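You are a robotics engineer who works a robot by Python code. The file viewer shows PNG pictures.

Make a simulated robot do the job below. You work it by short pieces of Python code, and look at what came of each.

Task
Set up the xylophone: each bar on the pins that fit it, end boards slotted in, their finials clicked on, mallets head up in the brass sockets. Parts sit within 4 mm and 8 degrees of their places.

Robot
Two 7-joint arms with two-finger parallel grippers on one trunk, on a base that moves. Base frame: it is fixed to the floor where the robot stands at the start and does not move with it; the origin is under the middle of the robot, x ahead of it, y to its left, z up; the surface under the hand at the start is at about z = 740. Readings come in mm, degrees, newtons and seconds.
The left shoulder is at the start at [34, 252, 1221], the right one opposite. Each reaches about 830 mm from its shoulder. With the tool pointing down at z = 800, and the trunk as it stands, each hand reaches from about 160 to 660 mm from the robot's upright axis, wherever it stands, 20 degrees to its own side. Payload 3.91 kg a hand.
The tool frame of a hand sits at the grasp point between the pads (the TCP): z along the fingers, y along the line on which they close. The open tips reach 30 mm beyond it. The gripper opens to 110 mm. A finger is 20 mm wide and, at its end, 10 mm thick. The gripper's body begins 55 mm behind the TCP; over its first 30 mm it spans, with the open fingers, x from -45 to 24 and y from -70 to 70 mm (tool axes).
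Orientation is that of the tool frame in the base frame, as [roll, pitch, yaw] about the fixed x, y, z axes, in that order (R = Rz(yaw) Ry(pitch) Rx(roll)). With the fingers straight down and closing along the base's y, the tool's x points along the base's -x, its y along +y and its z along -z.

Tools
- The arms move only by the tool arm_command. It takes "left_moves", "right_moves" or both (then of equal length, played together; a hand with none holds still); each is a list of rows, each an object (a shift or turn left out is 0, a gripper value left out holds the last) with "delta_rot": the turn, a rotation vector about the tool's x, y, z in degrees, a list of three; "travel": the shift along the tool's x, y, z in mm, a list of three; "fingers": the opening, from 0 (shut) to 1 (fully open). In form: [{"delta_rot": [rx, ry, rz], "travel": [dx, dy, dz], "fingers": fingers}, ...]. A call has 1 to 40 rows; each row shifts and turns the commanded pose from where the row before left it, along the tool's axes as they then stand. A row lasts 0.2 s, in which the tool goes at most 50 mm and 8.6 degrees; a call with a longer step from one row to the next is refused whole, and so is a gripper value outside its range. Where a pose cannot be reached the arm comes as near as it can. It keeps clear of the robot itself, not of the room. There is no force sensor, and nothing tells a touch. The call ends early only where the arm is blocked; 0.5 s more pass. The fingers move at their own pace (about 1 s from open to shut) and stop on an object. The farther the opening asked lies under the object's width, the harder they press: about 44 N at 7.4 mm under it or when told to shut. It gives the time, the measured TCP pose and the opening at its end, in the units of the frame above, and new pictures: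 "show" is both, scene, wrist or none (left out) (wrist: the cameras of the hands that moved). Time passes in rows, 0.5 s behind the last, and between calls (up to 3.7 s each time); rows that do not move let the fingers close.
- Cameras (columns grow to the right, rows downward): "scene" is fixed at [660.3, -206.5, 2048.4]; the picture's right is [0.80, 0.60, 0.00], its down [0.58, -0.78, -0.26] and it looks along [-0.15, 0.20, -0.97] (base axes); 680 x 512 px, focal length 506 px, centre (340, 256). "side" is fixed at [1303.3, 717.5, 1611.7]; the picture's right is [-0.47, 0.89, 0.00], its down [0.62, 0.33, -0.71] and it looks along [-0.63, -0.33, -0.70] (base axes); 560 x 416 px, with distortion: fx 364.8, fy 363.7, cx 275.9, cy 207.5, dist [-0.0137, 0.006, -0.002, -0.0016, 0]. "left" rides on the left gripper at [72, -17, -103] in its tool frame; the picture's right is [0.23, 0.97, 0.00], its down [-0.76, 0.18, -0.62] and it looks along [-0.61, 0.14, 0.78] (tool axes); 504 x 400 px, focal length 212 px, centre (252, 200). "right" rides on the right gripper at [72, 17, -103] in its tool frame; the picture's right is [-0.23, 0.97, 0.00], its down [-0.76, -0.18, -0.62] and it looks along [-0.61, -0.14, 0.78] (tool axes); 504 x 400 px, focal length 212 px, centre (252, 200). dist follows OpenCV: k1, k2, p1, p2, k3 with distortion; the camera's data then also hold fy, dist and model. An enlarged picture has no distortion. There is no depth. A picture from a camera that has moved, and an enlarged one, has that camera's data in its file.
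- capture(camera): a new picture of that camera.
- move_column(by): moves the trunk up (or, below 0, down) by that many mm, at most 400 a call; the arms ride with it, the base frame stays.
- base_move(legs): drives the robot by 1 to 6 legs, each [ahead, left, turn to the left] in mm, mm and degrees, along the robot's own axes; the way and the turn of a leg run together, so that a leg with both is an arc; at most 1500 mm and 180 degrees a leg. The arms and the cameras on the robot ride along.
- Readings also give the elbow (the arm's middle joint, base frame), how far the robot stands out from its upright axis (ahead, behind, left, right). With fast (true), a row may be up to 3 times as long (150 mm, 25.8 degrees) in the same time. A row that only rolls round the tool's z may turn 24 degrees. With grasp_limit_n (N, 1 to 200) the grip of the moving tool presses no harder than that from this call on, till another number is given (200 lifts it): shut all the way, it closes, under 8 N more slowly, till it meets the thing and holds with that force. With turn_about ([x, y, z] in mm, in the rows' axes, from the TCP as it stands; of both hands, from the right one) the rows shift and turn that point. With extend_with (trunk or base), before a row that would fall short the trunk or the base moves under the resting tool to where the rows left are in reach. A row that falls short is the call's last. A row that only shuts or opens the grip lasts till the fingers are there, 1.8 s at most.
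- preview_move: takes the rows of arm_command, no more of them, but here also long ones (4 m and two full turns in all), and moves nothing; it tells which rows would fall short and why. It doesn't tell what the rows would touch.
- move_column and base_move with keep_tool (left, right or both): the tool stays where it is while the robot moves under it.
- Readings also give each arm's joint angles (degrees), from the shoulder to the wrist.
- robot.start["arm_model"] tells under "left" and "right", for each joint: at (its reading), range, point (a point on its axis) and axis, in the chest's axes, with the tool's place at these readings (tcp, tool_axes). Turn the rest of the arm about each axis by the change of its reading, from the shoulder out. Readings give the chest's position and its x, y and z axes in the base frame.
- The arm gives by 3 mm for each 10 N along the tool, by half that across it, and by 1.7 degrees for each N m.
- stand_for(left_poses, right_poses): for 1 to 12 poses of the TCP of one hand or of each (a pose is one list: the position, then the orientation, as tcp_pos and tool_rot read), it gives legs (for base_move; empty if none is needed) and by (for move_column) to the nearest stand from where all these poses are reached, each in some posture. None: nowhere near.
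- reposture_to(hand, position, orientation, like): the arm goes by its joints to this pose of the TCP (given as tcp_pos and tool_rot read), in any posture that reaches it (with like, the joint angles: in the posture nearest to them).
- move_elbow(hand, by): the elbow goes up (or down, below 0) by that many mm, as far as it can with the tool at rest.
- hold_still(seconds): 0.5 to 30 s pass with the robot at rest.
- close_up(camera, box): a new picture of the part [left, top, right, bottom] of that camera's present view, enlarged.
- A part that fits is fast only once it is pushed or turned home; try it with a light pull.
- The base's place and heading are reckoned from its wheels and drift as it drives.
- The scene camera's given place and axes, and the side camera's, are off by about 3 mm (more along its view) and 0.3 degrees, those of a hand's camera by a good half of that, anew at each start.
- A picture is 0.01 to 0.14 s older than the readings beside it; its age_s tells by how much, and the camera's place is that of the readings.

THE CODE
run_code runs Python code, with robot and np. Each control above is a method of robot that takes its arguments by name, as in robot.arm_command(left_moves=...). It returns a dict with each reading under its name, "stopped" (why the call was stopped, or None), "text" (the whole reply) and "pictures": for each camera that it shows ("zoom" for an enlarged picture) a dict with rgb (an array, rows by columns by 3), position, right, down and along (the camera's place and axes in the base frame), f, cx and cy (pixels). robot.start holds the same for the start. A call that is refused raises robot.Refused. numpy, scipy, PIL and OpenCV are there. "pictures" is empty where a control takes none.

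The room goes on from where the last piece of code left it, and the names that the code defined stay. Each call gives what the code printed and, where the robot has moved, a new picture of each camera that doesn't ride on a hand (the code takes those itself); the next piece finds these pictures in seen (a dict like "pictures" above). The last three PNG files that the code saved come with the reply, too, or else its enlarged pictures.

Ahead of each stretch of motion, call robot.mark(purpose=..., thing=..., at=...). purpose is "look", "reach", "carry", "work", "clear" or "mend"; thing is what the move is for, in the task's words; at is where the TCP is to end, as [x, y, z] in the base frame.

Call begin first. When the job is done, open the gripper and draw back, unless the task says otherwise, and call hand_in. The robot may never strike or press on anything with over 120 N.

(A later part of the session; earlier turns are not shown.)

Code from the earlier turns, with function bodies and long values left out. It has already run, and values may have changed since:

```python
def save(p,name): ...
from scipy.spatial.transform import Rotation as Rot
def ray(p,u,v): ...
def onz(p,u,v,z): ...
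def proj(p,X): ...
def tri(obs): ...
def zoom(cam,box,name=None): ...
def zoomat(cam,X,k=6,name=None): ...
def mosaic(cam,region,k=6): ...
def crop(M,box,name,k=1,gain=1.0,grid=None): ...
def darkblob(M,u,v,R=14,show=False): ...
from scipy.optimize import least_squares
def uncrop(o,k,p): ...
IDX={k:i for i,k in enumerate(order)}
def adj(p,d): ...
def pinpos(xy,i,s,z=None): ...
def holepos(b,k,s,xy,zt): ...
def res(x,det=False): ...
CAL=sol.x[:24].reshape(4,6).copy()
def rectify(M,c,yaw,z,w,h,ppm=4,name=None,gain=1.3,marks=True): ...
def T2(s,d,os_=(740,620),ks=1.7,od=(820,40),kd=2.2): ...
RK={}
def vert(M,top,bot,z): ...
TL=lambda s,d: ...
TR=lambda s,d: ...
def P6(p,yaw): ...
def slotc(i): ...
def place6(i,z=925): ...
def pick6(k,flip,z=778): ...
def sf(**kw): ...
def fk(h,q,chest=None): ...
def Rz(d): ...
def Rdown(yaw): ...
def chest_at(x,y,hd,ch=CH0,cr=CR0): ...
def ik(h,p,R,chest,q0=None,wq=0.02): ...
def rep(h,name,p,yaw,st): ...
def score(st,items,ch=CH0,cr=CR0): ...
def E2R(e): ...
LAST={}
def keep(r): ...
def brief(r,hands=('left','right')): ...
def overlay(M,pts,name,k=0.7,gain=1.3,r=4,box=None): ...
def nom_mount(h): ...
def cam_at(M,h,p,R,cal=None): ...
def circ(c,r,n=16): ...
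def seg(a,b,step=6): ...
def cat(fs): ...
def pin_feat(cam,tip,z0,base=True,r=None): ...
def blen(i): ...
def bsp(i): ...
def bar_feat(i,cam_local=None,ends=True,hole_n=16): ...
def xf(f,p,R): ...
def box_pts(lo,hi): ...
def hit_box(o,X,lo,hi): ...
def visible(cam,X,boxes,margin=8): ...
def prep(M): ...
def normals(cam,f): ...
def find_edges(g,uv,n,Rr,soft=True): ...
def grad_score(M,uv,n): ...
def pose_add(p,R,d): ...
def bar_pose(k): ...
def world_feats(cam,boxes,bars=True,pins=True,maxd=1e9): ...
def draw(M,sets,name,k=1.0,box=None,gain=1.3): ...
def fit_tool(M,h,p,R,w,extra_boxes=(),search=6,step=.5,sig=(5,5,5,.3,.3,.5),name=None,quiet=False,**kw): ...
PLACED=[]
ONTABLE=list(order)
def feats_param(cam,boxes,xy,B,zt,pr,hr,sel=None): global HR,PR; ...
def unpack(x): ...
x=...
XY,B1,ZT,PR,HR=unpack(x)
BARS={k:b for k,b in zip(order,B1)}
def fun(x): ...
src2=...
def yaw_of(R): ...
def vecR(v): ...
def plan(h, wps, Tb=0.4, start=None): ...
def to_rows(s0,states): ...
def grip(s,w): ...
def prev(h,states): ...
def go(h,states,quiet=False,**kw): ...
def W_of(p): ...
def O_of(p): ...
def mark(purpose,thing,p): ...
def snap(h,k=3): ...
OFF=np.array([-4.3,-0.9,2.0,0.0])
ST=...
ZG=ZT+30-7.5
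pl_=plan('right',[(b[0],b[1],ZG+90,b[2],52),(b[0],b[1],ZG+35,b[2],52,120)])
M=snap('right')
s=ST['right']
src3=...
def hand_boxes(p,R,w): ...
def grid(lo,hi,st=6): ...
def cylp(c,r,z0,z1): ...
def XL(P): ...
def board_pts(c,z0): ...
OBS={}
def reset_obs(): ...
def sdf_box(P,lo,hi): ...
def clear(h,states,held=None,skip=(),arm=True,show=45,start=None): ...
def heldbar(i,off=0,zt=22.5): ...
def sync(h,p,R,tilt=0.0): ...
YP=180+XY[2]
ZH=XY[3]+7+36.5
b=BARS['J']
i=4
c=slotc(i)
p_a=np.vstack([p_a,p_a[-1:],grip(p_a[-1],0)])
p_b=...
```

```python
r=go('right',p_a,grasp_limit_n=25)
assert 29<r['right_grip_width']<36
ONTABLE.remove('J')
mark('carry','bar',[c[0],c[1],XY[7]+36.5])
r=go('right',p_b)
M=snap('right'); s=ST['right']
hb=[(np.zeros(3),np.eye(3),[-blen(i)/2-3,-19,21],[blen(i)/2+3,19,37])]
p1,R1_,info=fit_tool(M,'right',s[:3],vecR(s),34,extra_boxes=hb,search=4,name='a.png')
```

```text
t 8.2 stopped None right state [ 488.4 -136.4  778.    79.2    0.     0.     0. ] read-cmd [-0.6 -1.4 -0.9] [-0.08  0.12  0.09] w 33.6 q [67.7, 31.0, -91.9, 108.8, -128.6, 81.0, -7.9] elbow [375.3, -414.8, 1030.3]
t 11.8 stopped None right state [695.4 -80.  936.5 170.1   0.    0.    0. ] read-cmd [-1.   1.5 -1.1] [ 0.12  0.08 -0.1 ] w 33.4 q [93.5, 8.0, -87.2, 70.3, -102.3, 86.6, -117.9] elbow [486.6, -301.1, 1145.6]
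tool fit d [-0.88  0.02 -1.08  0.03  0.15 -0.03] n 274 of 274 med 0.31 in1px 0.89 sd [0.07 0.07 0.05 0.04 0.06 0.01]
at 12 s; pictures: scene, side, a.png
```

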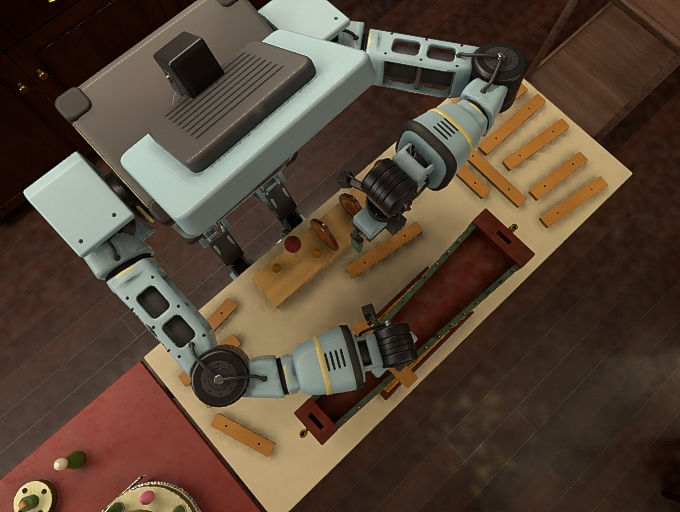

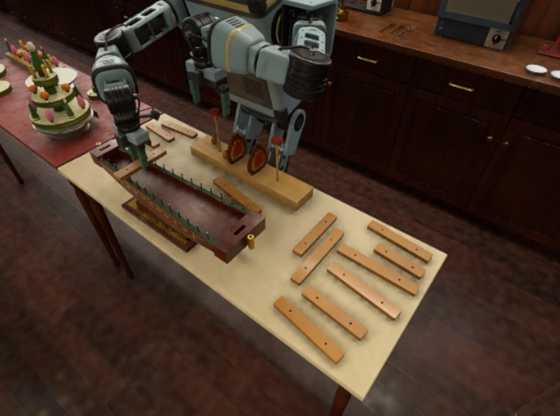

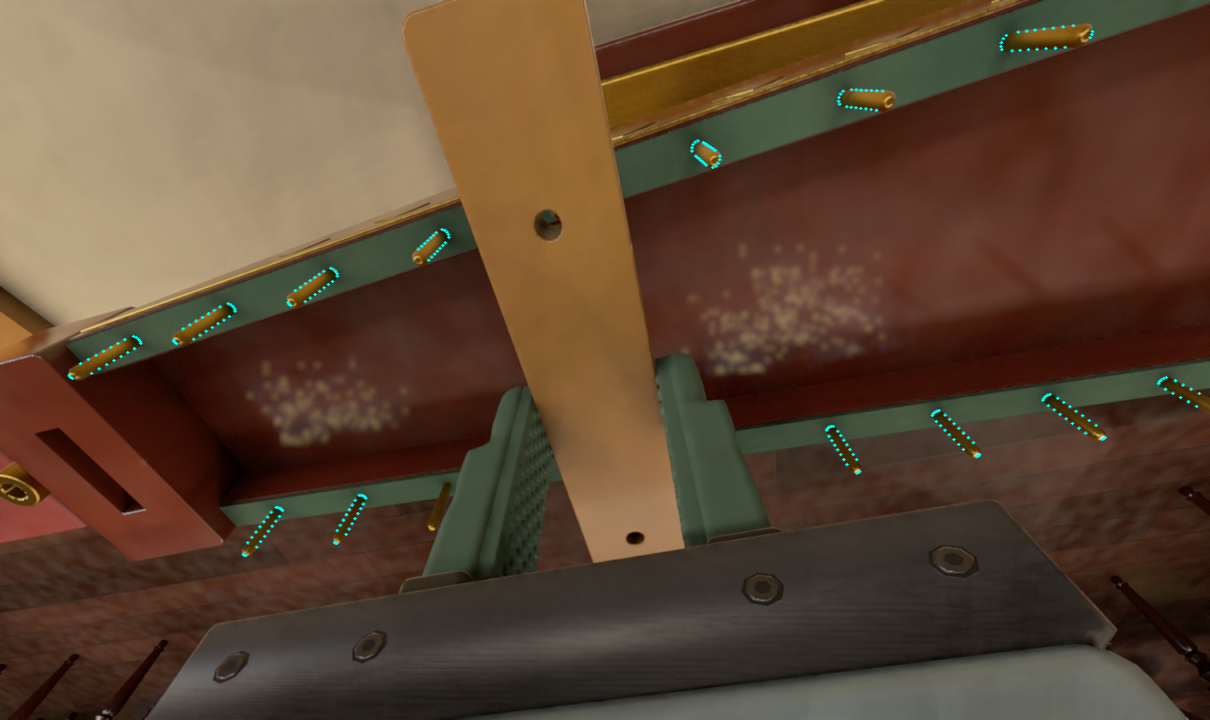

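```python
src4=r'''
RB=np.diag([1.,-1,-1])
def fit_held(M,h,i,name=None,x0=(0,0,22.5)):
    cam=cam_at(M,h,np.zeros(3),np.eye(3)); g=prep(M); p0=np.array(x0,float); L=blen(i)/2
    fl=cat([circ([s*bsp(i)/2,0,0],HR,24) for s in(-1,1)]+[seg([-L+5,s*17,0],[L-5,s*17,0],4) for s in(1,-1)]+[seg([L,-12,0],[L,12,0],4)])
    bx=[(np.zeros(3),np.eye(3),[-45,-70,-100],[21,70,-55])]
    f=xf(fl,p0,RB); ok=visible(cam,f[0],bx,6)&~((np.abs(f[0][:,1])>15)&(f[0][:,0]<16)&(f[0][:,0]>-70)&((f[0][:,1]*cam['position'][1]>0)|(f[0][:,0]>-16)))
    fl=(fl[0][ok],fl[1][ok]); f=xf(fl,p0,RB); uv,n=normals(cam,f); best=(-1,)
    for dz in np.arange(-3,3.1,.75):
        for dy in np.arange(-1.5,1.6,.3):
            dx=np.arange(-6,6.1,.3); off=np.c_[dx,dx*0+dy,dx*0+dz]; sc=grad_score(M,proj(cam,f[0][None]+off[:,None]),n[None]); j=sc.argmax()
            if sc[j]>best[0]: best=(sc[j],off[j])
    d=np.r_[best[1],0,0,0]
    for Rr in(5,4,3,2.5):
        f=xf(fl,*pose_add(p0,RB,d)); uv,n=normals(cam,f); e,ok=find_edges(g,uv,n,Rr)
        fun=lambda x:np.r_[((proj(cam,xf(fl,*pose_add(p0,RB,x))[0])-e)*n).sum(1)[ok],1.0*x/np.array([5,1,3,.3,1,1])]
        s=least_squares(fun,d,loss='soft_l1',f_scale=.6); d=s.x
    r=fun(d)[:-6]; print('held fit d',d.round(2),'n',len(r),'of',len(ok),'med %.2f'%np.median(np.abs(r)),'in1px %.2f'%np.mean(np.abs(r)<1),'sd',np.sqrt(np.diag(np.linalg.inv(s.jac.T@s.jac))).round(2))
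    pb,Rb=pose_add(p0,RB,d); return pb,Rb,proj(cam,xf(fl,pb,Rb)[0])
def hover_fit(h,i,name='a.png'):
    M=snap(h); s=ST[h]; pb,Rb,uvb=fit_held(M,h,i)
    hb=[(pb,Rb,[-blen(i)/2-3,-18.5,-15],[blen(i)/2+3,18.5,1])]
    p1,R1_,info=fit_tool(M,h,s[:3],vecR(s),34,extra_boxes=hb,search=4,bars=False,maxd=330)
    draw(M,[(uvb,(255,0,255)),(proj(cam_at(M,h,p1,R1_),info['all']),(0,255,255))],name,0.8)
    P=p1+R1_@pb;R=R1_@Rb; H=[P+R@[sg*bsp(i)/2,0,-14] for sg in(1,-1)]; E=np.array([H[k]-pinpos(XY,i,k) for k in(0,1)])@Rz(XY[2])
    print('hole bottoms minus pin tips (along bar, across, up):',E.round(2).tolist())
    return dict(E=E,pb=pb,Rb=Rb,p=p1,R=R1_,M=M,H=H)
'''
open('lib4.py','w').write(src4); exec(src4)
hf=hover_fit('right',4)
z=zoomat('side',np.r_[c[:2],900],6); zz=adj(adj(z,CAL[1]),x[6:12]); 
P=hf['p']+hf['R']@hf['pb'];R=hf['R']@hf['Rb']
draw(z,[(proj(zz,xf(bar_feat(4),P,R)[0]),(255,0,255)),(proj(zz,[pinpos(XY,j,k) for j in range(14) for k in(0,1)]),(0,255,255))],'b.png',2)
```

```text
held fit d [ 0.46 -0.2  -1.21 -0.14  0.02  0.16] n 94 of 95 med 0.37 in1px 0.77 sd [0.09 0.05 0.17 0.4  0.17 0.05]
tool fit d [-0.88  0.03 -1.08  0.03  0.15 -0.03] n 273 of 274 med 0.32 in1px 0.91 sd [0.07 0.07 0.05 0.04 0.06 0.01]
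hole bottoms minus pin tips (along bar, across, up): [[-1.43, -0.13, 7.28], [-1.43, -0.45, 6.98]]
at 12 s; pictures: a.png, b.png
```

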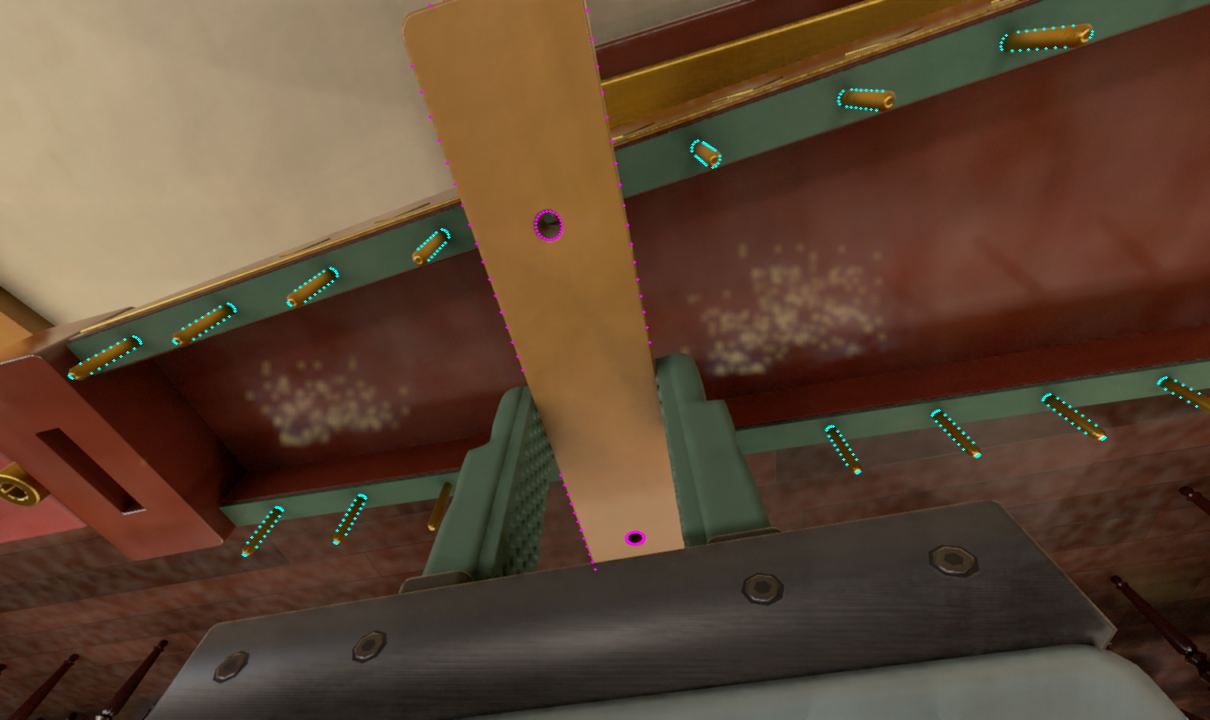

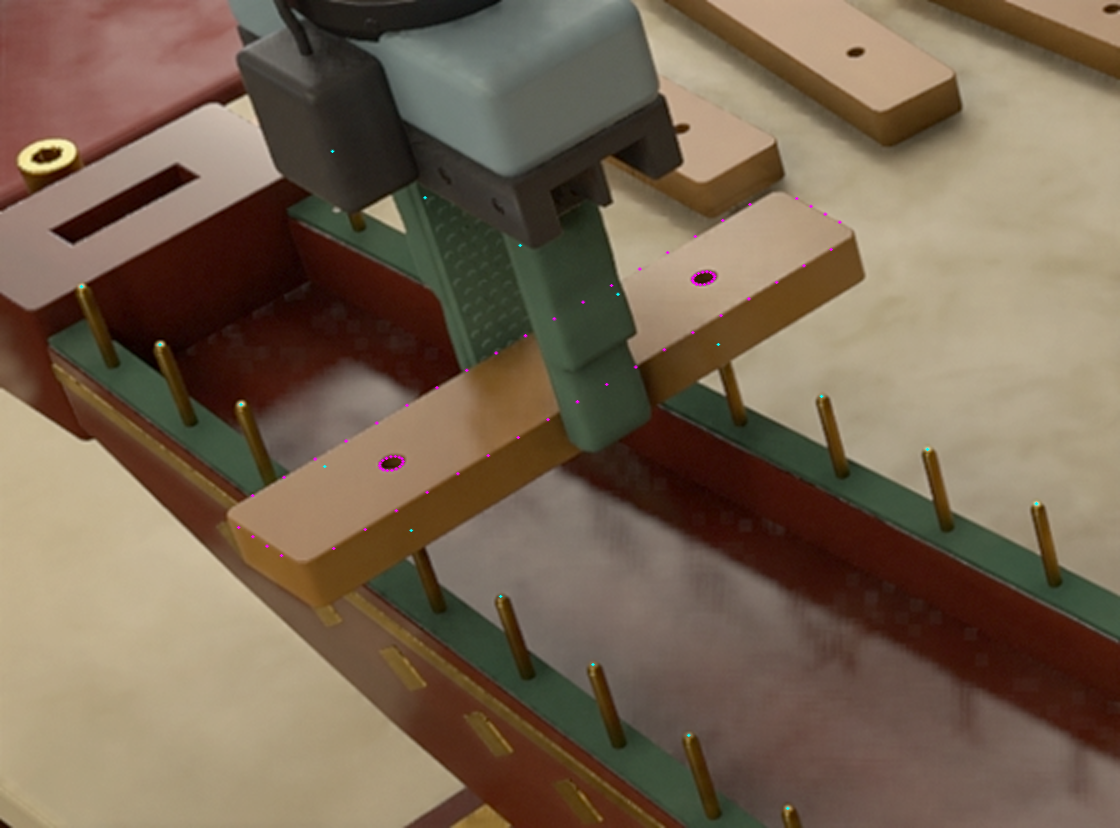

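```python
def lower(h,i,hf,gap=0.4):
    E=hf['E']; s=ST[h]; sync(h,hf['p'],hf['R'])
    e=Rz(XY[2])@np.r_[E[:,:2].mean(0),0]; dy=-np.degrees((E[1,1]-E[0,1])/bsp(i))
    zb=XY[3]+E[:,2].min(); dz=zb-(XY[7]+gap)
    lim=-1e9
    if (i-1 in PLACED) or (i+1 in PLACED): lim=XY[7]+14+1.5
    elif i in(0,13): lim=875.6+1.5
    dz=min(dz,s[2]-30-lim)
    print('correct',(-e[:2]).round(2),'yaw %.2f'%dy,'down %.1f'%dz,'left to slide %.1f'%(zb-dz-XY[7]))
    a=s.copy(); a[:2]-=e[:2]; a[3]+=dy; a[2]-=max(0,min(2.5,E[:,2].min()-3))
    rest=plan(h,[(None,None,s[2]-dz,None,None,45)],Tb=.2,start=a)
    return np.vstack([a,rest])
mark('carry','bar',[c[0],c[1],XY[7]+36])
r=go('right',lower('right',4,hf))
def sidecam(z): return adj(adj(z,CAL[1]),XD)
def scenecam(z): return adj(adj(z,CAL[0]),XS)
XS=x[:6].copy();XD=x[6:12].copy()
M=snap('right'); pb,Rb,uvb=fit_held(M,'right',4); draw(M,[(uvb,(255,0,255))],'a.png',.8)
z=zoomat('side',np.r_[c[:2],880],6); crop(z,[0,0,560,416],'b.png',2,1.3);
```

```text
correct [1.46 0.04] yaw 0.19 down 33.2 left to slide 0.4
t 13.4 stopped None right state [696.  -79.9 902.2 170.3   0.    0.    0. ] read-cmd [-1.2 -1.1  1.1] [0.02 0.1  0.14] w 33.4 q [90.9, 7.2, -88.7, 67.4, -103.8, 83.6, -119.7] elbow [483.3, -295.9, 1132.1]
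held fit d [ 0.43 -0.13 -1.32  0.06  0.24  0.2 ] n 92 of 95 med 0.37 in1px 0.77 sd [0.09 0.06 0.17 0.32 0.15 0.05]
at 13 s; pictures: scene, side, a.png, b.png
```

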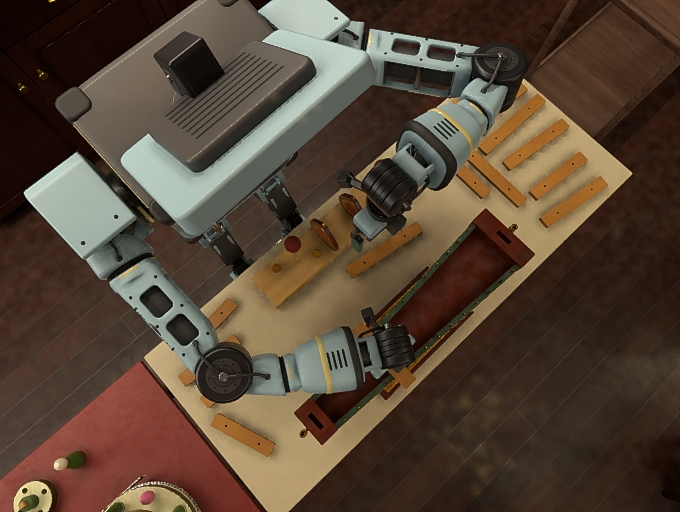

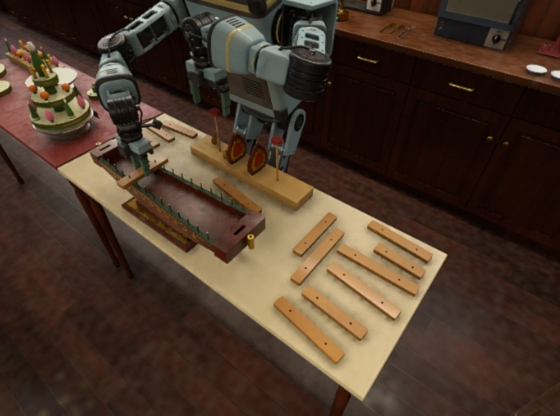

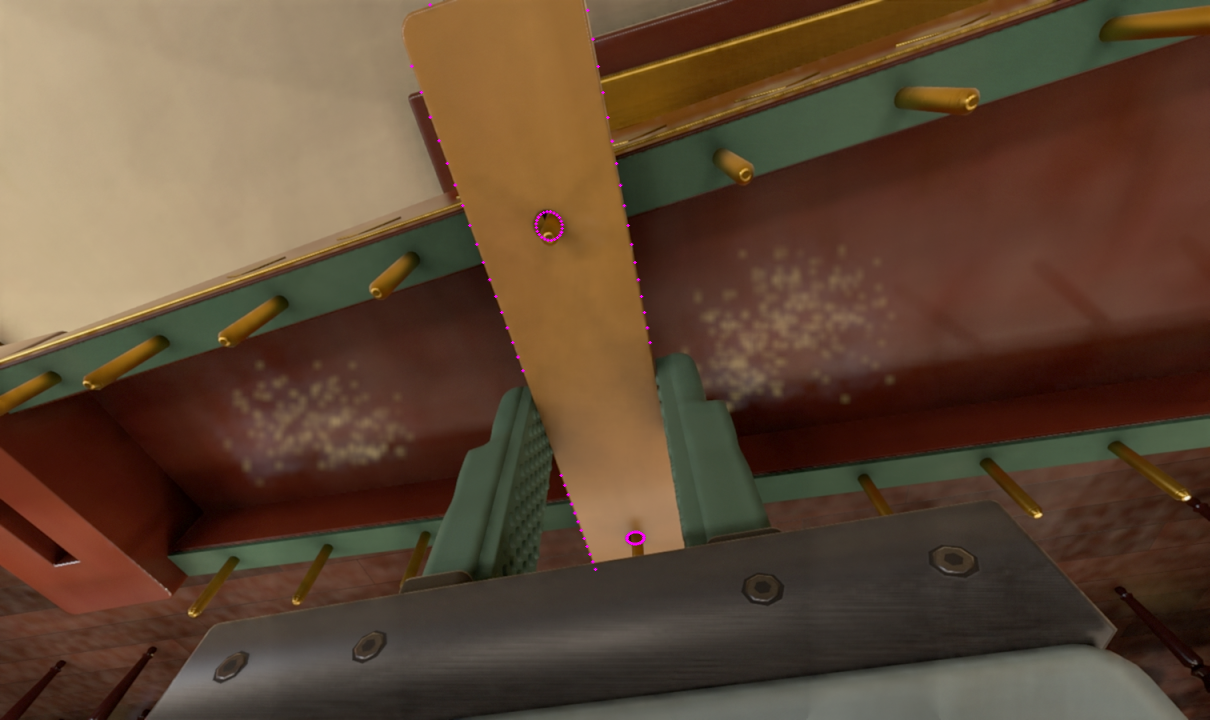

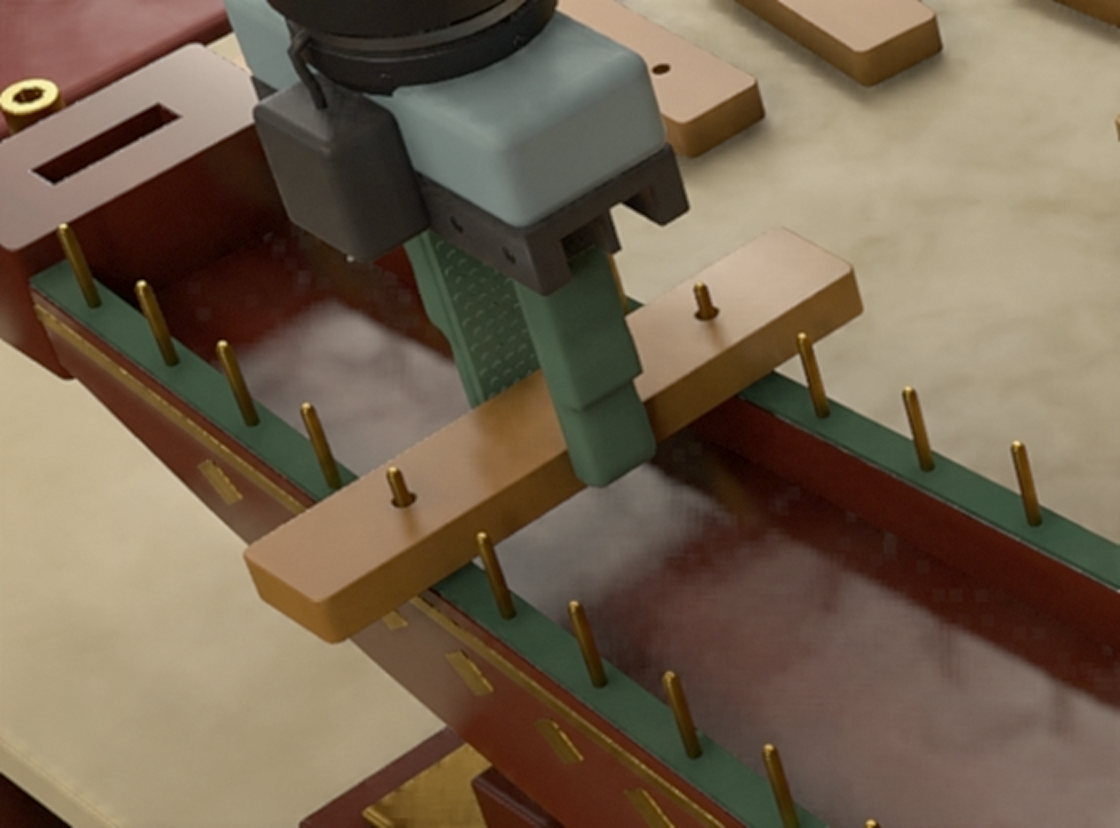

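```python
s=ST['right']; P=np.array([[x_,y_,z_] for x_ in(-10,10) for y_ in(17,27) for z_ in (30,20)])@vecR(s).T+s[:3]
draw(z,[(proj(sidecam(z),P),(0,255,255))],'b.png',5,[230,170,370,270])
def plan_pick(h,k,yaw,depth=7.5,off=0,via=(),rel=True,w=50):
    s=ST[h].copy(); b=BARS[k]; zg=ZT+30-depth; g=np.r_[b[:2],0]-off*Rdown(yaw)[:,0]
    pre=grip(s,44) if rel else s[None][:0]
    s0=pre[-1] if rel else s
    wp=[(None,None,max(s[2],945),None,None,130)] if rel else []
    wp+=list(via)+[(g[0],g[1],zg+45,yaw,w),(None,None,zg,None,None,90)]
    a=plan(h,wp,start=s0); return pre,np.vstack([a,a[-1:],grip(a[-1],0)])
def plan_carry(h,k,start,off=0,via=None,depth=7.5):
    i=IDX[k]; c=slotc(i)-off*Rdown(YP)[:,0]; zh=XY[3]+7+44-depth
    wp=[(None,None,start[2]+35,None,None,120)]+list(via)+[(c[0],c[1],zh+14,YP),(None,None,zh,None,None,80)]
    return plan(h,wp,start=start)
PLACED.append(4)
b=BARS['N']
pre,pa=plan_pick('right','N',180+b[2],via=[(b[0]+25,b[1]+50,945,180+b[2]-4)])
clear('right',pa,skip=['barN'])
pb_=plan_carry('right','N',pa[-1],via=[(b[0]+15,b[1]+30,950,185)])
clear('right',pb_,heldbar(2),skip=['barN'],start=pa[-1]);
r=prev('right',np.vstack([pre,pa]))
```

```text
clear(19 rows): set4/tip -5@0; set4/fin 17@0; pins/tip 22@6; body/tip 33@0; pins/fin 35@1; body/fin 43@0
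clear(14 rows): pins/hel 7@14; barM/hel 22@1; pins/tip 27@9.5; body/hel 34@14; set4/tip 44@14; body/tip 45@8
preview 20 every row is in reach
at 13 s; pictures: scene, side, b.png
```

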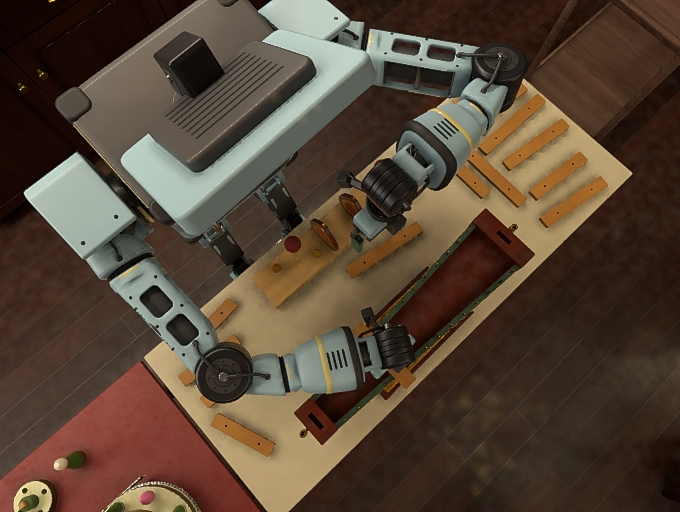

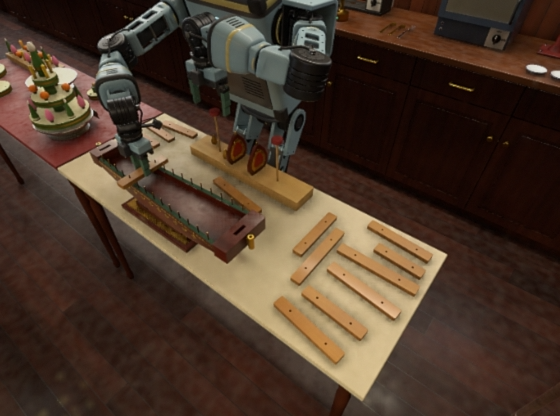

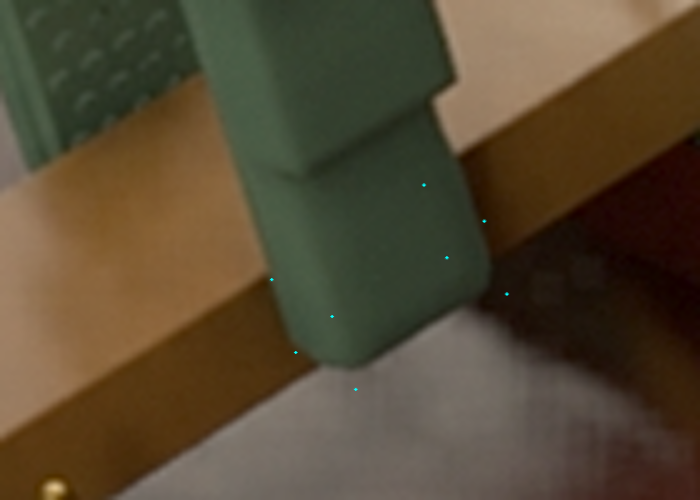

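```python
def do_pick_carry(h,k,pre,pa,pb_,nclear=2):
    i=IDX[k]
    if len(pre):
        mark('clear','bar',pa[nclear]); 
        go(h,pre,quiet=True)
    mark('reach','bar',pa[-1]); r=go(h,pa,grasp_limit_n=25)
    assert 31<r[h+'_grip_width']<35.5, 'grip width'
    ONTABLE.remove(k); mark('carry','bar',np.r_[pb_[-1][:2],905]); go(h,pb_)
    return hover_fit(h,i)
hf=do_pick_carry('right','N',pre,pa,pb_)
```

```text
t 18.9 stopped None right state [ 536.3 -426.1  778.   190.     0.     0.     0. ] read-cmd [0.9 0.3 0.3] [-0.04  0.2   0.16] w 33.2 q [75.8, 58.1, -93.3, 90.5, -107.8, 61.9, -163.0] elbow [291.5, -521.5, 1119.1]
t 22.2 stopped None right state [ 681.7 -158.8  936.5  170.1    0.     0.     0. ] read-cmd [-0.8 -0.1  0.2] [ 0.3  -0.05  0.  ] w 33.4 q [93.4, 20.6, -87.2, 79.9, -101.5, 86.0, -120.9] elbow [463.6, -373.3, 1150.9]
held fit d [-0.52 -0.19 -0.4  -0.08 -0.19  0.2 ] n 94 of 96 med 0.31 in1px 0.83 sd [0.05 0.04 0.14 0.33 0.18 0.05]
tool fit d [-0.31 -0.58  0.62  0.16  0.01  0.06] n 160 of 160 med 0.30 in1px 0.86 sd [0.09 0.11 0.13 0.07 0.06 0.02]
hole bottoms minus pin tips (along bar, across, up): [[0.33, -0.59, 7.89], [0.33, -0.81, 8.14]]
at 22 s; pictures: scene, side, a.png
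```

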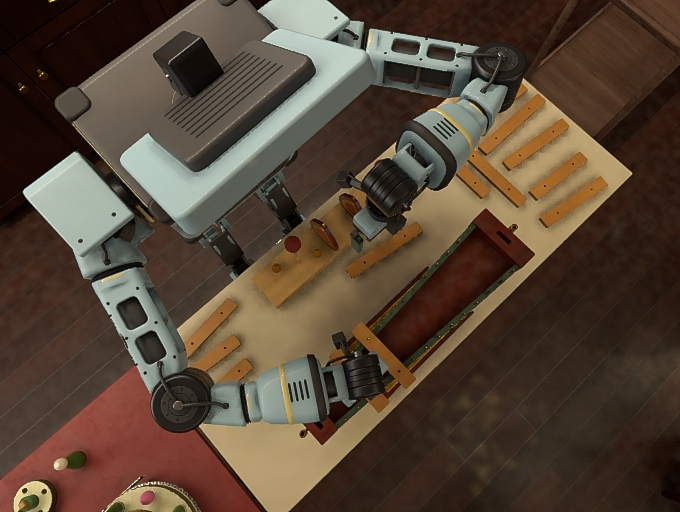

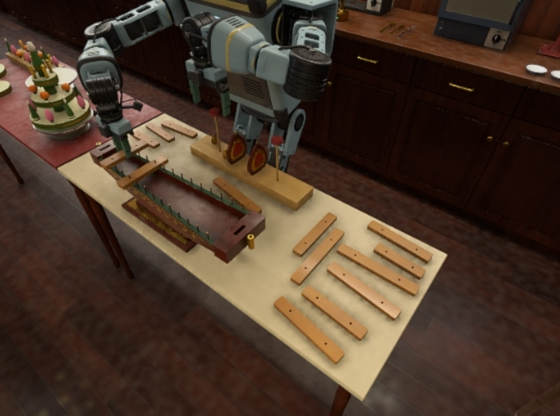

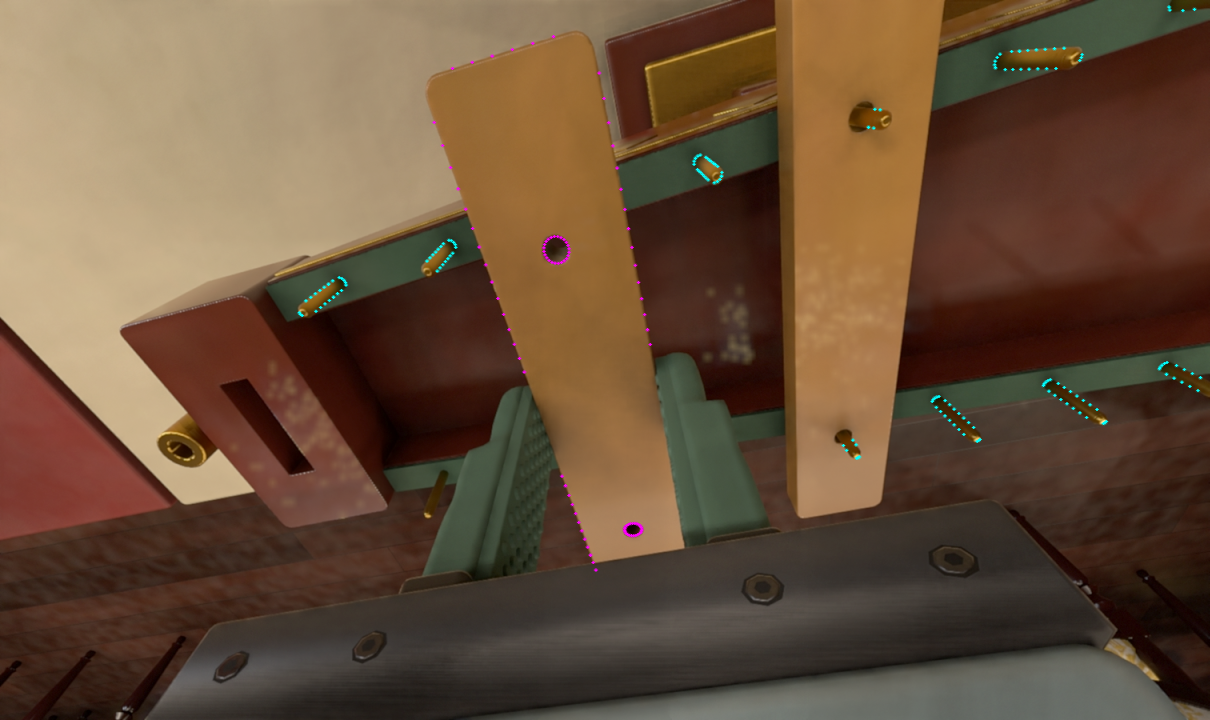

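```python
def pin_feat(cam,tip,z0,base=True,r=None):
    r=PR if r is None else r
    d=tip-cam['position']; a=np.arctan2(d[1],d[0]); e=np.array([np.cos(a),np.sin(a),0]); s=np.array([-e[1],e[0],0]); up=np.array([0,0,1.])
    el=np.hypot(d[0],d[1])/abs(d[2]); fs=[]
    if el>0.06:
        for sg in(1,-1): fs.append(seg(np.r_[tip[:2],z0+(1 if base else 0)]+sg*r*s,tip-2.5*up+sg*r*s,3 if base else 1.3))
    an=np.radians([-50,-25,0,25,50])
    dirs=np.cos(an)[:,None]*e+np.sin(an)[:,None]*s; tg=-np.sin(an)[:,None]*e+np.cos(an)[:,None]*s
    if base: fs.append((np.r_[tip[:2],z0]-r*dirs,tg))
    if el<0.3: fs.append((tip-2.2*up+r*dirs,tg))
    else: fs.append((tip+1.15*dirs[1:4],tg[1:4]))
    return cat(fs)
def put(h,i,hf):
    st=lower(h,i,hf); mark('carry','bar',st[-1]); go(h,st)
    M=mosaic(h,[140,0,330,250],k=3); pb,Rb,uvb=fit_held(M,h,i,x0=hf['pb'])
    dp=pb-hf['pb']; dr=np.degrees(Rot.from_matrix(Rb@hf['Rb'].T).as_rotvec()); print('slip in the fingers',dp.round(2),dr.round(2))
    z=zoomat('side',np.r_[slotc(i)[:2],880],5); crop(z,[0,0,560,416],'b.png',1.6,1.3)
    ok=abs(dp[2])<1.5 and abs(dr[1])<1.2
    if ok: PLACED.append(i)
    return ok
ok=put('right',2,hf)
b=BARS['M']
pre,pa=plan_pick('right','M',b[2],via=[(b[0]+70,b[1]+50,945,b[2]+25)])
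clear('right',pa,skip=['barM'],start=pre[-1])
pb_=plan_carry('right','M',pa[-1],via=[(b[0]+50,b[1]+25,950,b[2]+32)])
clear('right',pb_,heldbar(0),skip=['barM'],start=pa[-1]);
```

```text
correct [-0.21  0.75] yaw 0.14 down 34.1 left to slide 0.4
t 23.9 stopped None right state [ 681.1 -158.6  903.   170.3    0.     0.     0. ] read-cmd [-0.2  0.1  0.7] [ 0.21  0.06 -0.2 ] w 33.4 q [90.6, 19.6, -88.6, 77.1, -103.4, 82.9, -122.1] elbow [463.1, -361.3, 1137.4]
held fit d [ 0.05  0.05  0.13  0.23 -0.33  0.16] n 93 of 96 med 0.55 in1px 0.76 sd [0.05 0.06 0.18 0.55 0.21 0.06]
slip in the fingers [0.05 0.05 0.13] [ 0.32 -0.15 -0.04]
clear(20 rows): set2/tip 5@0; set2/fin 18@0; barL/tip 19@17; barL/fin 21@18; pins/tip 22@5.5; body/tip 28@0; pins/fin 29@0; set4/fin 30@0; set4/tip 31@1; body/fin 40@0
clear(16 rows): pins/hel 7@16; body/hel 26@16; barL/fin 27@0; barL/tip 27@0; pins/tip 27@12.5; body/tip 31@16; barL/hel 32@0; set2/tip 44@16
at 24 s; pictures: scene, side, b.png
```

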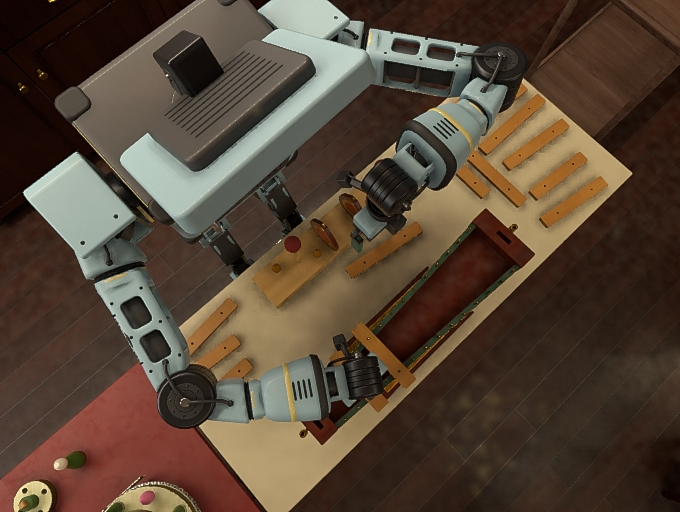

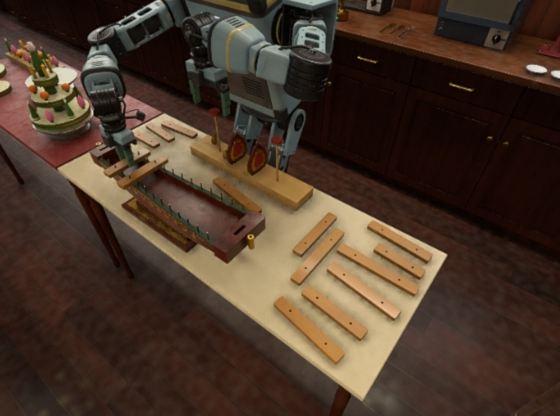

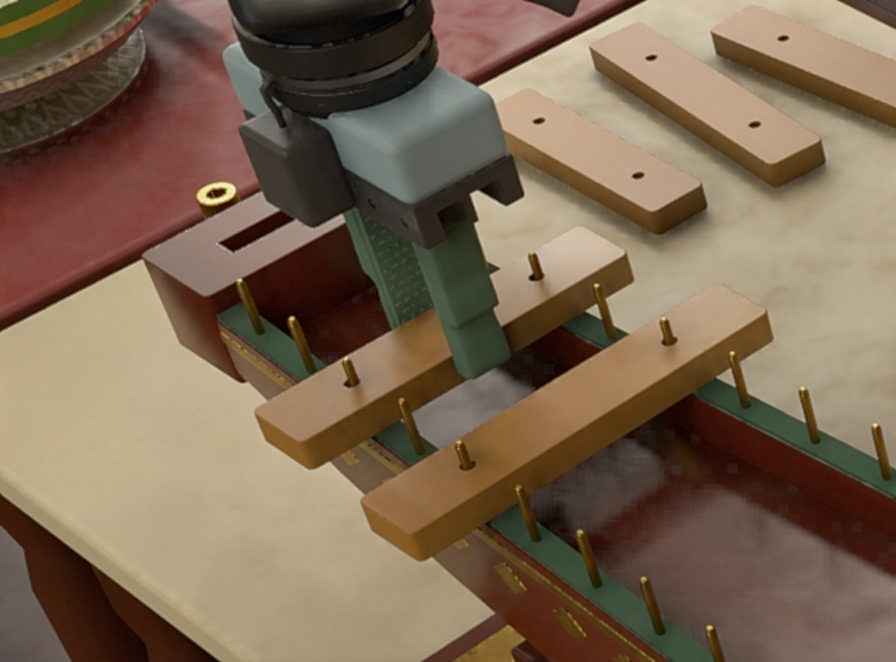

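```python
hf=do_pick_carry('right','M',pre,pa,pb_)
```

```text
t 29.7 stopped None right state [ 426.3 -355.4  778.    79.9    0.     0.     0. ] read-cmd [ 1.5 -0.8 -1.5] [ 0.12  0.08 -0.13] w 33.4 q [65.7, 66.9, -92.0, 116.9, -124.6, 63.8, -31.4] elbow [232.9, -539.0, 1115.0]
t 33.2 stopped None right state [ 667.9 -237.6  936.5  170.1    0.     0.     0. ] read-cmd [1.7 1.3 1.1] [-0.18  0.13  0.  ] w 33.4 q [92.6, 31.2, -85.3, 84.8, -101.5, 86.5, -126.8] elbow [429.7, -424.7, 1147.9]
held fit d [ 0.5  -0.16 -0.41 -0.12 -0.01  0.08] n 91 of 92 med 0.28 in1px 0.85 sd [0.05 0.05 0.15 0.37 0.19 0.06]
tool fit d [ 1.85  0.67  1.93 -0.25  0.07  0.02] n 125 of 125 med 0.22 in1px 0.89 sd [0.12 0.12 0.31 0.11 0.1  0.03]
hole bottoms minus pin tips (along bar, across, up): [[1.2, 0.71, 9.35], [1.2, 0.64, 9.34]]
at 33 s; pictures: scene, side, a.png
```

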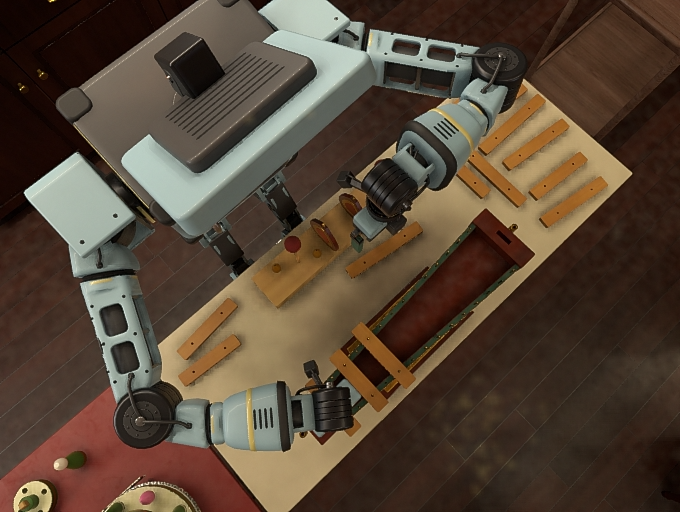

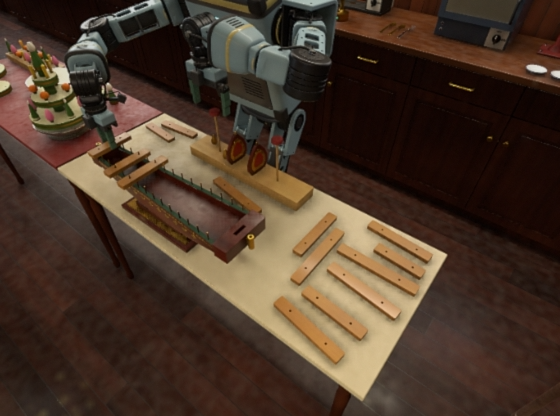

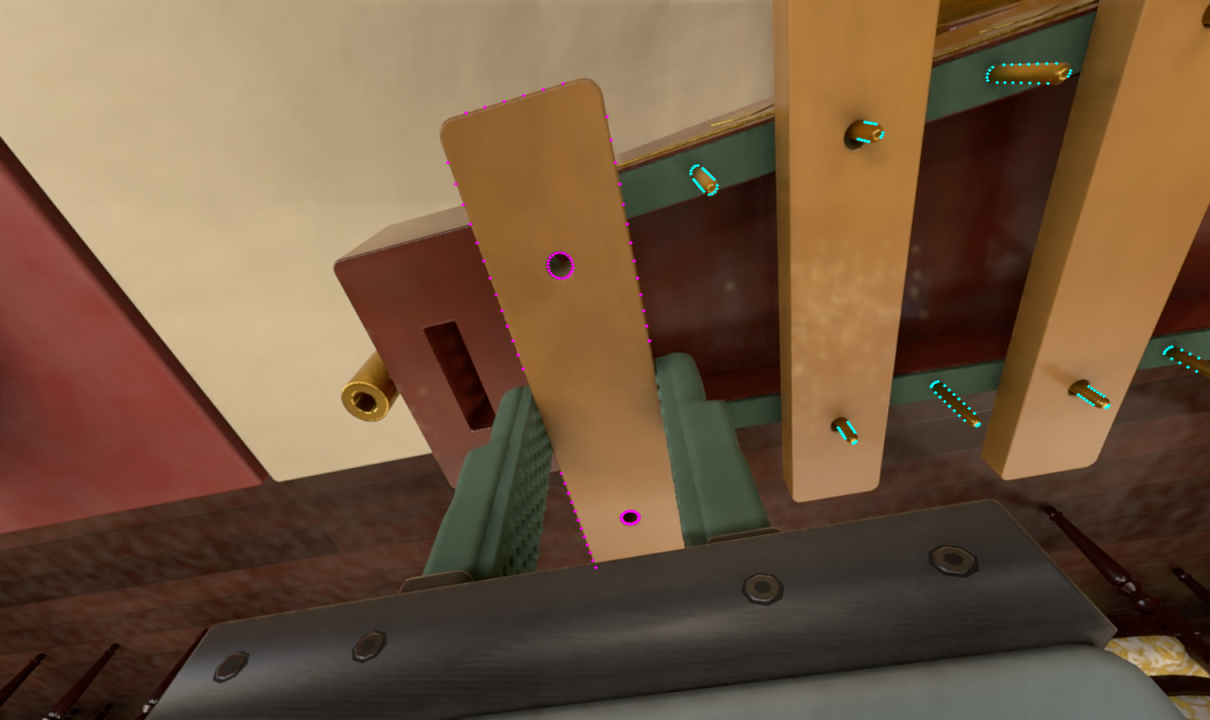

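```python
def cross(h,i,hf,cam='side'):
    P=hf['p']+hf['R']@hf['pb'];R=hf['R']@hf['Rb']
    z=zoomat(cam,P,6); c=sidecam(z) if cam=='side' else scenecam(z)
    bx=hand_boxes(hf['p'],hf['R'],34)+[(hf['p'],hf['R'],[-60,-70,-260],[100,70,-55])]
    f=xf(bar_feat(i,R.T@(c['position']-P)),P,R); ok=visible(c,f[0],bx); f=(f[0][ok],f[1][ok])
    if len(f[0])<12: print(cam,'hidden'); return
    d=np.zeros(2)
    for Rr in(4,3,2):
        uv,n=normals(c,f); e,ok=find_edges(prep(z),uv+d,n,Rr)
        d=least_squares(lambda x:np.r_[((uv+x-e)*n).sum(1)[ok],.01*x],d,loss='soft_l1',f_scale=.4).x
    print(cam,'sees the bar off by (right, down) mm',(d*np.dot(P-c['position'],c['along'])/c['f']).round(2),'n',ok.sum())
cross('right',0,hf);cross('right',0,hf,'scene')
def put(h,i,hf):
    st=lower(h,i,hf); mark('carry','bar',st[-1]); go(h,st)
    M=snap(h); pb,Rb,uvb=fit_held(M,h,i,x0=hf['pb'])
    dp=pb-hf['pb']; dr=np.degrees(Rot.from_matrix(Rb@hf['Rb'].T).as_rotvec()); print('slip in the fingers',dp.round(2),dr.round(2))
    s=ST[h]; fit_tool(M,h,s[:3],vecR(s),34,extra_boxes=[(pb,Rb,[-blen(i)/2-3,-18.5,-15],[blen(i)/2+3,18.5,1])],search=2,bars=False,maxd=330)
    z=zoomat('side',np.r_[slotc(i)[:2],880],5); crop(z,[0,0,560,416],'b.png',1.6,1.3)
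    ok=abs(dp[2])<1.5 and abs(dr[1])<1.2
    if ok: PLACED.append(i)
    return ok
```

```text
side sees the bar off by (right, down) mm [ 0.13 -0.15] n 47
scene hidden
at 33 s; pictures: 256_zoom.png, 258_zoom.png
```

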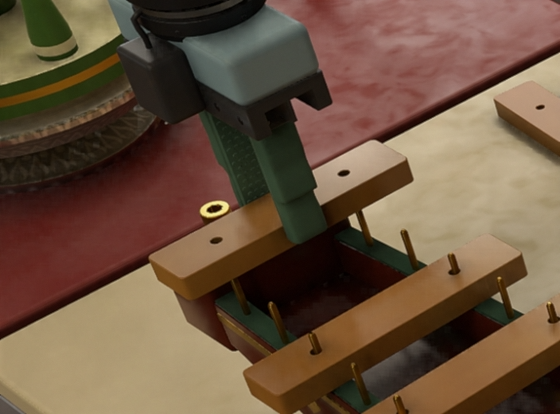

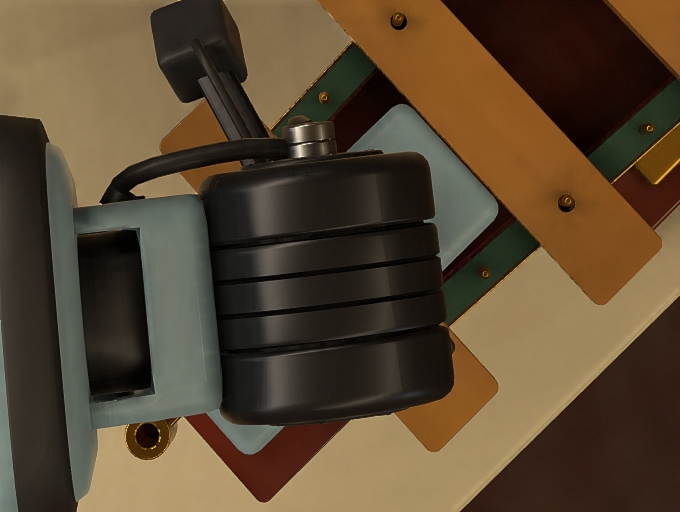

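```python
ok=put('right',0,hf)
b=BARS['L']
pre,pa=plan_pick('right','L',b[2],via=[(b[0]+90,b[1]+25,945,b[2]+25)])
clear('right',pa,skip=['barL'],start=pre[-1])
pb_=plan_carry('right','L',pa[-1],via=[(b[0]+110,b[1]+45,950,b[2]+35)])
clear('right',pb_,heldbar(3),skip=['barL'],start=pa[-1]);
```

```text
correct [-1.29 -0.46] yaw 0.05 down 31.3 left to slide 4.7
t 34.7 stopped None right state [ 668.4 -237.4  907.1  170.2    0.     0.     0. ] read-cmd [-1.8 -0.4 -0.9] [-0.1   0.02 -0.07] w 33.4 q [90.0, 30.9, -86.4, 83.6, -103.5, 83.6, -127.3] elbow [427.3, -420.2, 1134.5]
held fit d [ 0.  0.  0.  0. -0.  0.] n 87 of 92 med 0.61 in1px 0.67 sd [0.05 0.06 0.19 0.29 0.26 0.07]
slip in the fingers [0. 0. 0.] [ 0.12  0.01 -0.08]
tool fit d [-0.9  -0.86  0.06 -0.02  0.14 -0.02] n 123 of 123 med 0.30 in1px 0.83 sd [0.07 0.07 0.17 0.08 0.08 0.03]
clear(20 rows): body/tip 2@0; set0/tip 5@0; barK/tip 8@17; barK/fin 18@18; pins/tip 22@4.5; set0/fin 22@0; body/fin 27@0; pins/fin 30@0; set2/tip 31@0.5; set2/fin 32@0
clear(16 rows): pins/hel 7@16; barK/tip 16@0; barK/hel 20@0; barK/fin 20@0; set2/hel 21@16; set4/hel 21@16; set2/tip 26@16; set4/tip 26@16; pins/tip 27@12; set0/hel 33@10; body/hel 34@16; set0/tip 40@11.5
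at 35 s; pictures: scene, side, b.png
```

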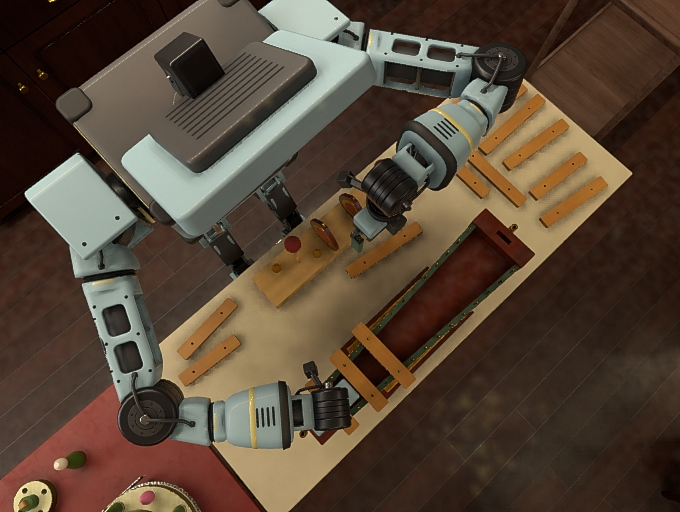

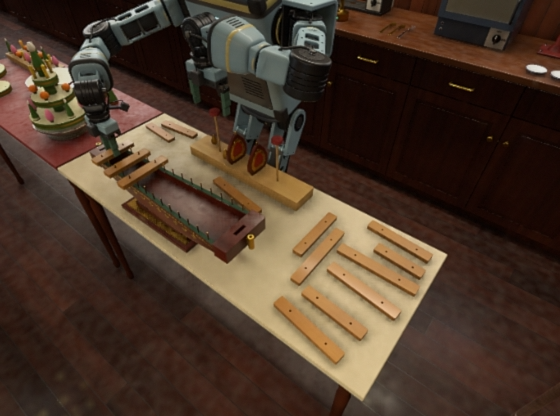

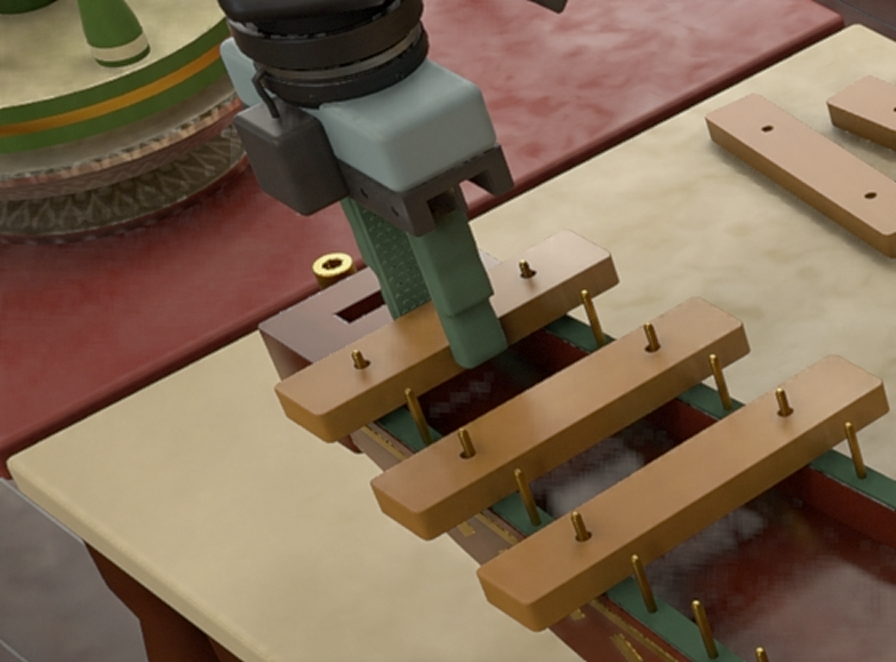

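```python
CUM={'right':np.array([1.56,0.42,1.87,0.05]),'left':np.zeros(4)}; BASEOFF={'right':np.array([0,0,-0.8,0.05]),'left':np.zeros(4)}
def sync(h,p,R,tilt=0.0):
    s=ST[h]; dv=np.degrees(Rot.from_matrix(R@vecR(s).T).as_rotvec()); d=np.r_[p-s[:3],dv[2]]; s[:4]+=d; CUM[h]=CUM[h]+d
def unsync(h):
    ST[h][:4]+=BASEOFF[h]-CUM[h]; CUM[h]=BASEOFF[h].copy()
def plan_carry(h,k,start,off=0,via=None,depth=7):
    i=IDX[k]; c=slotc(i)-off*Rdown(YP)[:,0]; zh=XY[3]+6+44-depth
    wp=[(None,None,start[2]+35,None,None,120)]+list(via)+[(c[0],c[1],zh+26,YP),(None,None,zh,None,None,65)]
    return plan(h,wp,start=start)
def plan_pick(h,k,yaw,depth=7,off=0,via=(),rel=True,w=48):
    s=ST[h].copy(); b=BARS[k]; zg=ZT+30-depth; g=np.r_[b[:2],0]-off*Rdown(yaw)[:,0]
    pre=grip(s,44) if rel else s[None][:0]
    s0=pre[-1] if rel else s
    wp=[(None,None,max(s[2],945),None,None,130)] if rel else []
    wp+=list(via)+[(g[0],g[1],zg+50,yaw,w),(None,None,zg,None,None,90)]
    a=plan(h,wp,start=s0); return pre,np.vstack([a,a[-1:],grip(a[-1],0)])
unsync('right')
pre,pa=plan_pick('right','L',b[2],via=[(b[0]+90,b[1]+25,945,b[2]+25)])
pb_=plan_carry('right','L',pa[-1],via=[(b[0]+110,b[1]+45,955,b[2]+35)])
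hf=do_pick_carry('right','L',pre,pa,pb_); cross('right',3,hf)
z=zoomat('side',np.r_[slotc(1)[:2],890],5); crop(z,[0,0,560,416],'b.png',1.6,1.3);
```

```text
t 40.7 stopped None right state [ 356.4 -338.5  778.5   75.1    0.     0.     0. ] read-cmd [0.7 0.8 1. ] [-0.1   0.03  0.02] w 33.7 q [60.7, 72.4, -95.7, 127.7, -135.1, 62.8, -17.6] elbow [199.0, -545.8, 1126.4]
t 44.6 stopped None right state [ 688.5 -119.4  936.   170.1    0.     0.     0. ] read-cmd [-0.2  0.1  0.8] [ 0.18 -0.13 -0.1 ] w 33.7 q [93.3, 14.3, -86.6, 75.2, -102.2, 86.8, -119.3] elbow [477.9, -339.6, 1148.0]
held fit d [-0.58 -0.11  0.66 -0.13  0.24  0.1 ] n 96 of 97 med 0.28 in1px 0.79 sd [0.05 0.05 0.12 0.38 0.15 0.05]
tool fit d [ 0.93 -0.29  2.12 -0.08  0.1  -0.07] n 208 of 208 med 0.42 in1px 0.78 sd [0.08 0.11 0.12 0.07 0.07 0.02]
hole bottoms minus pin tips (along bar, across, up): [[1.43, -0.13, 8.24], [1.43, -0.42, 7.69]]
side sees the bar off by (right, down) mm [0.18 0.19] n 49
at 45 s; pictures: scene, side, a.png, b.png
```

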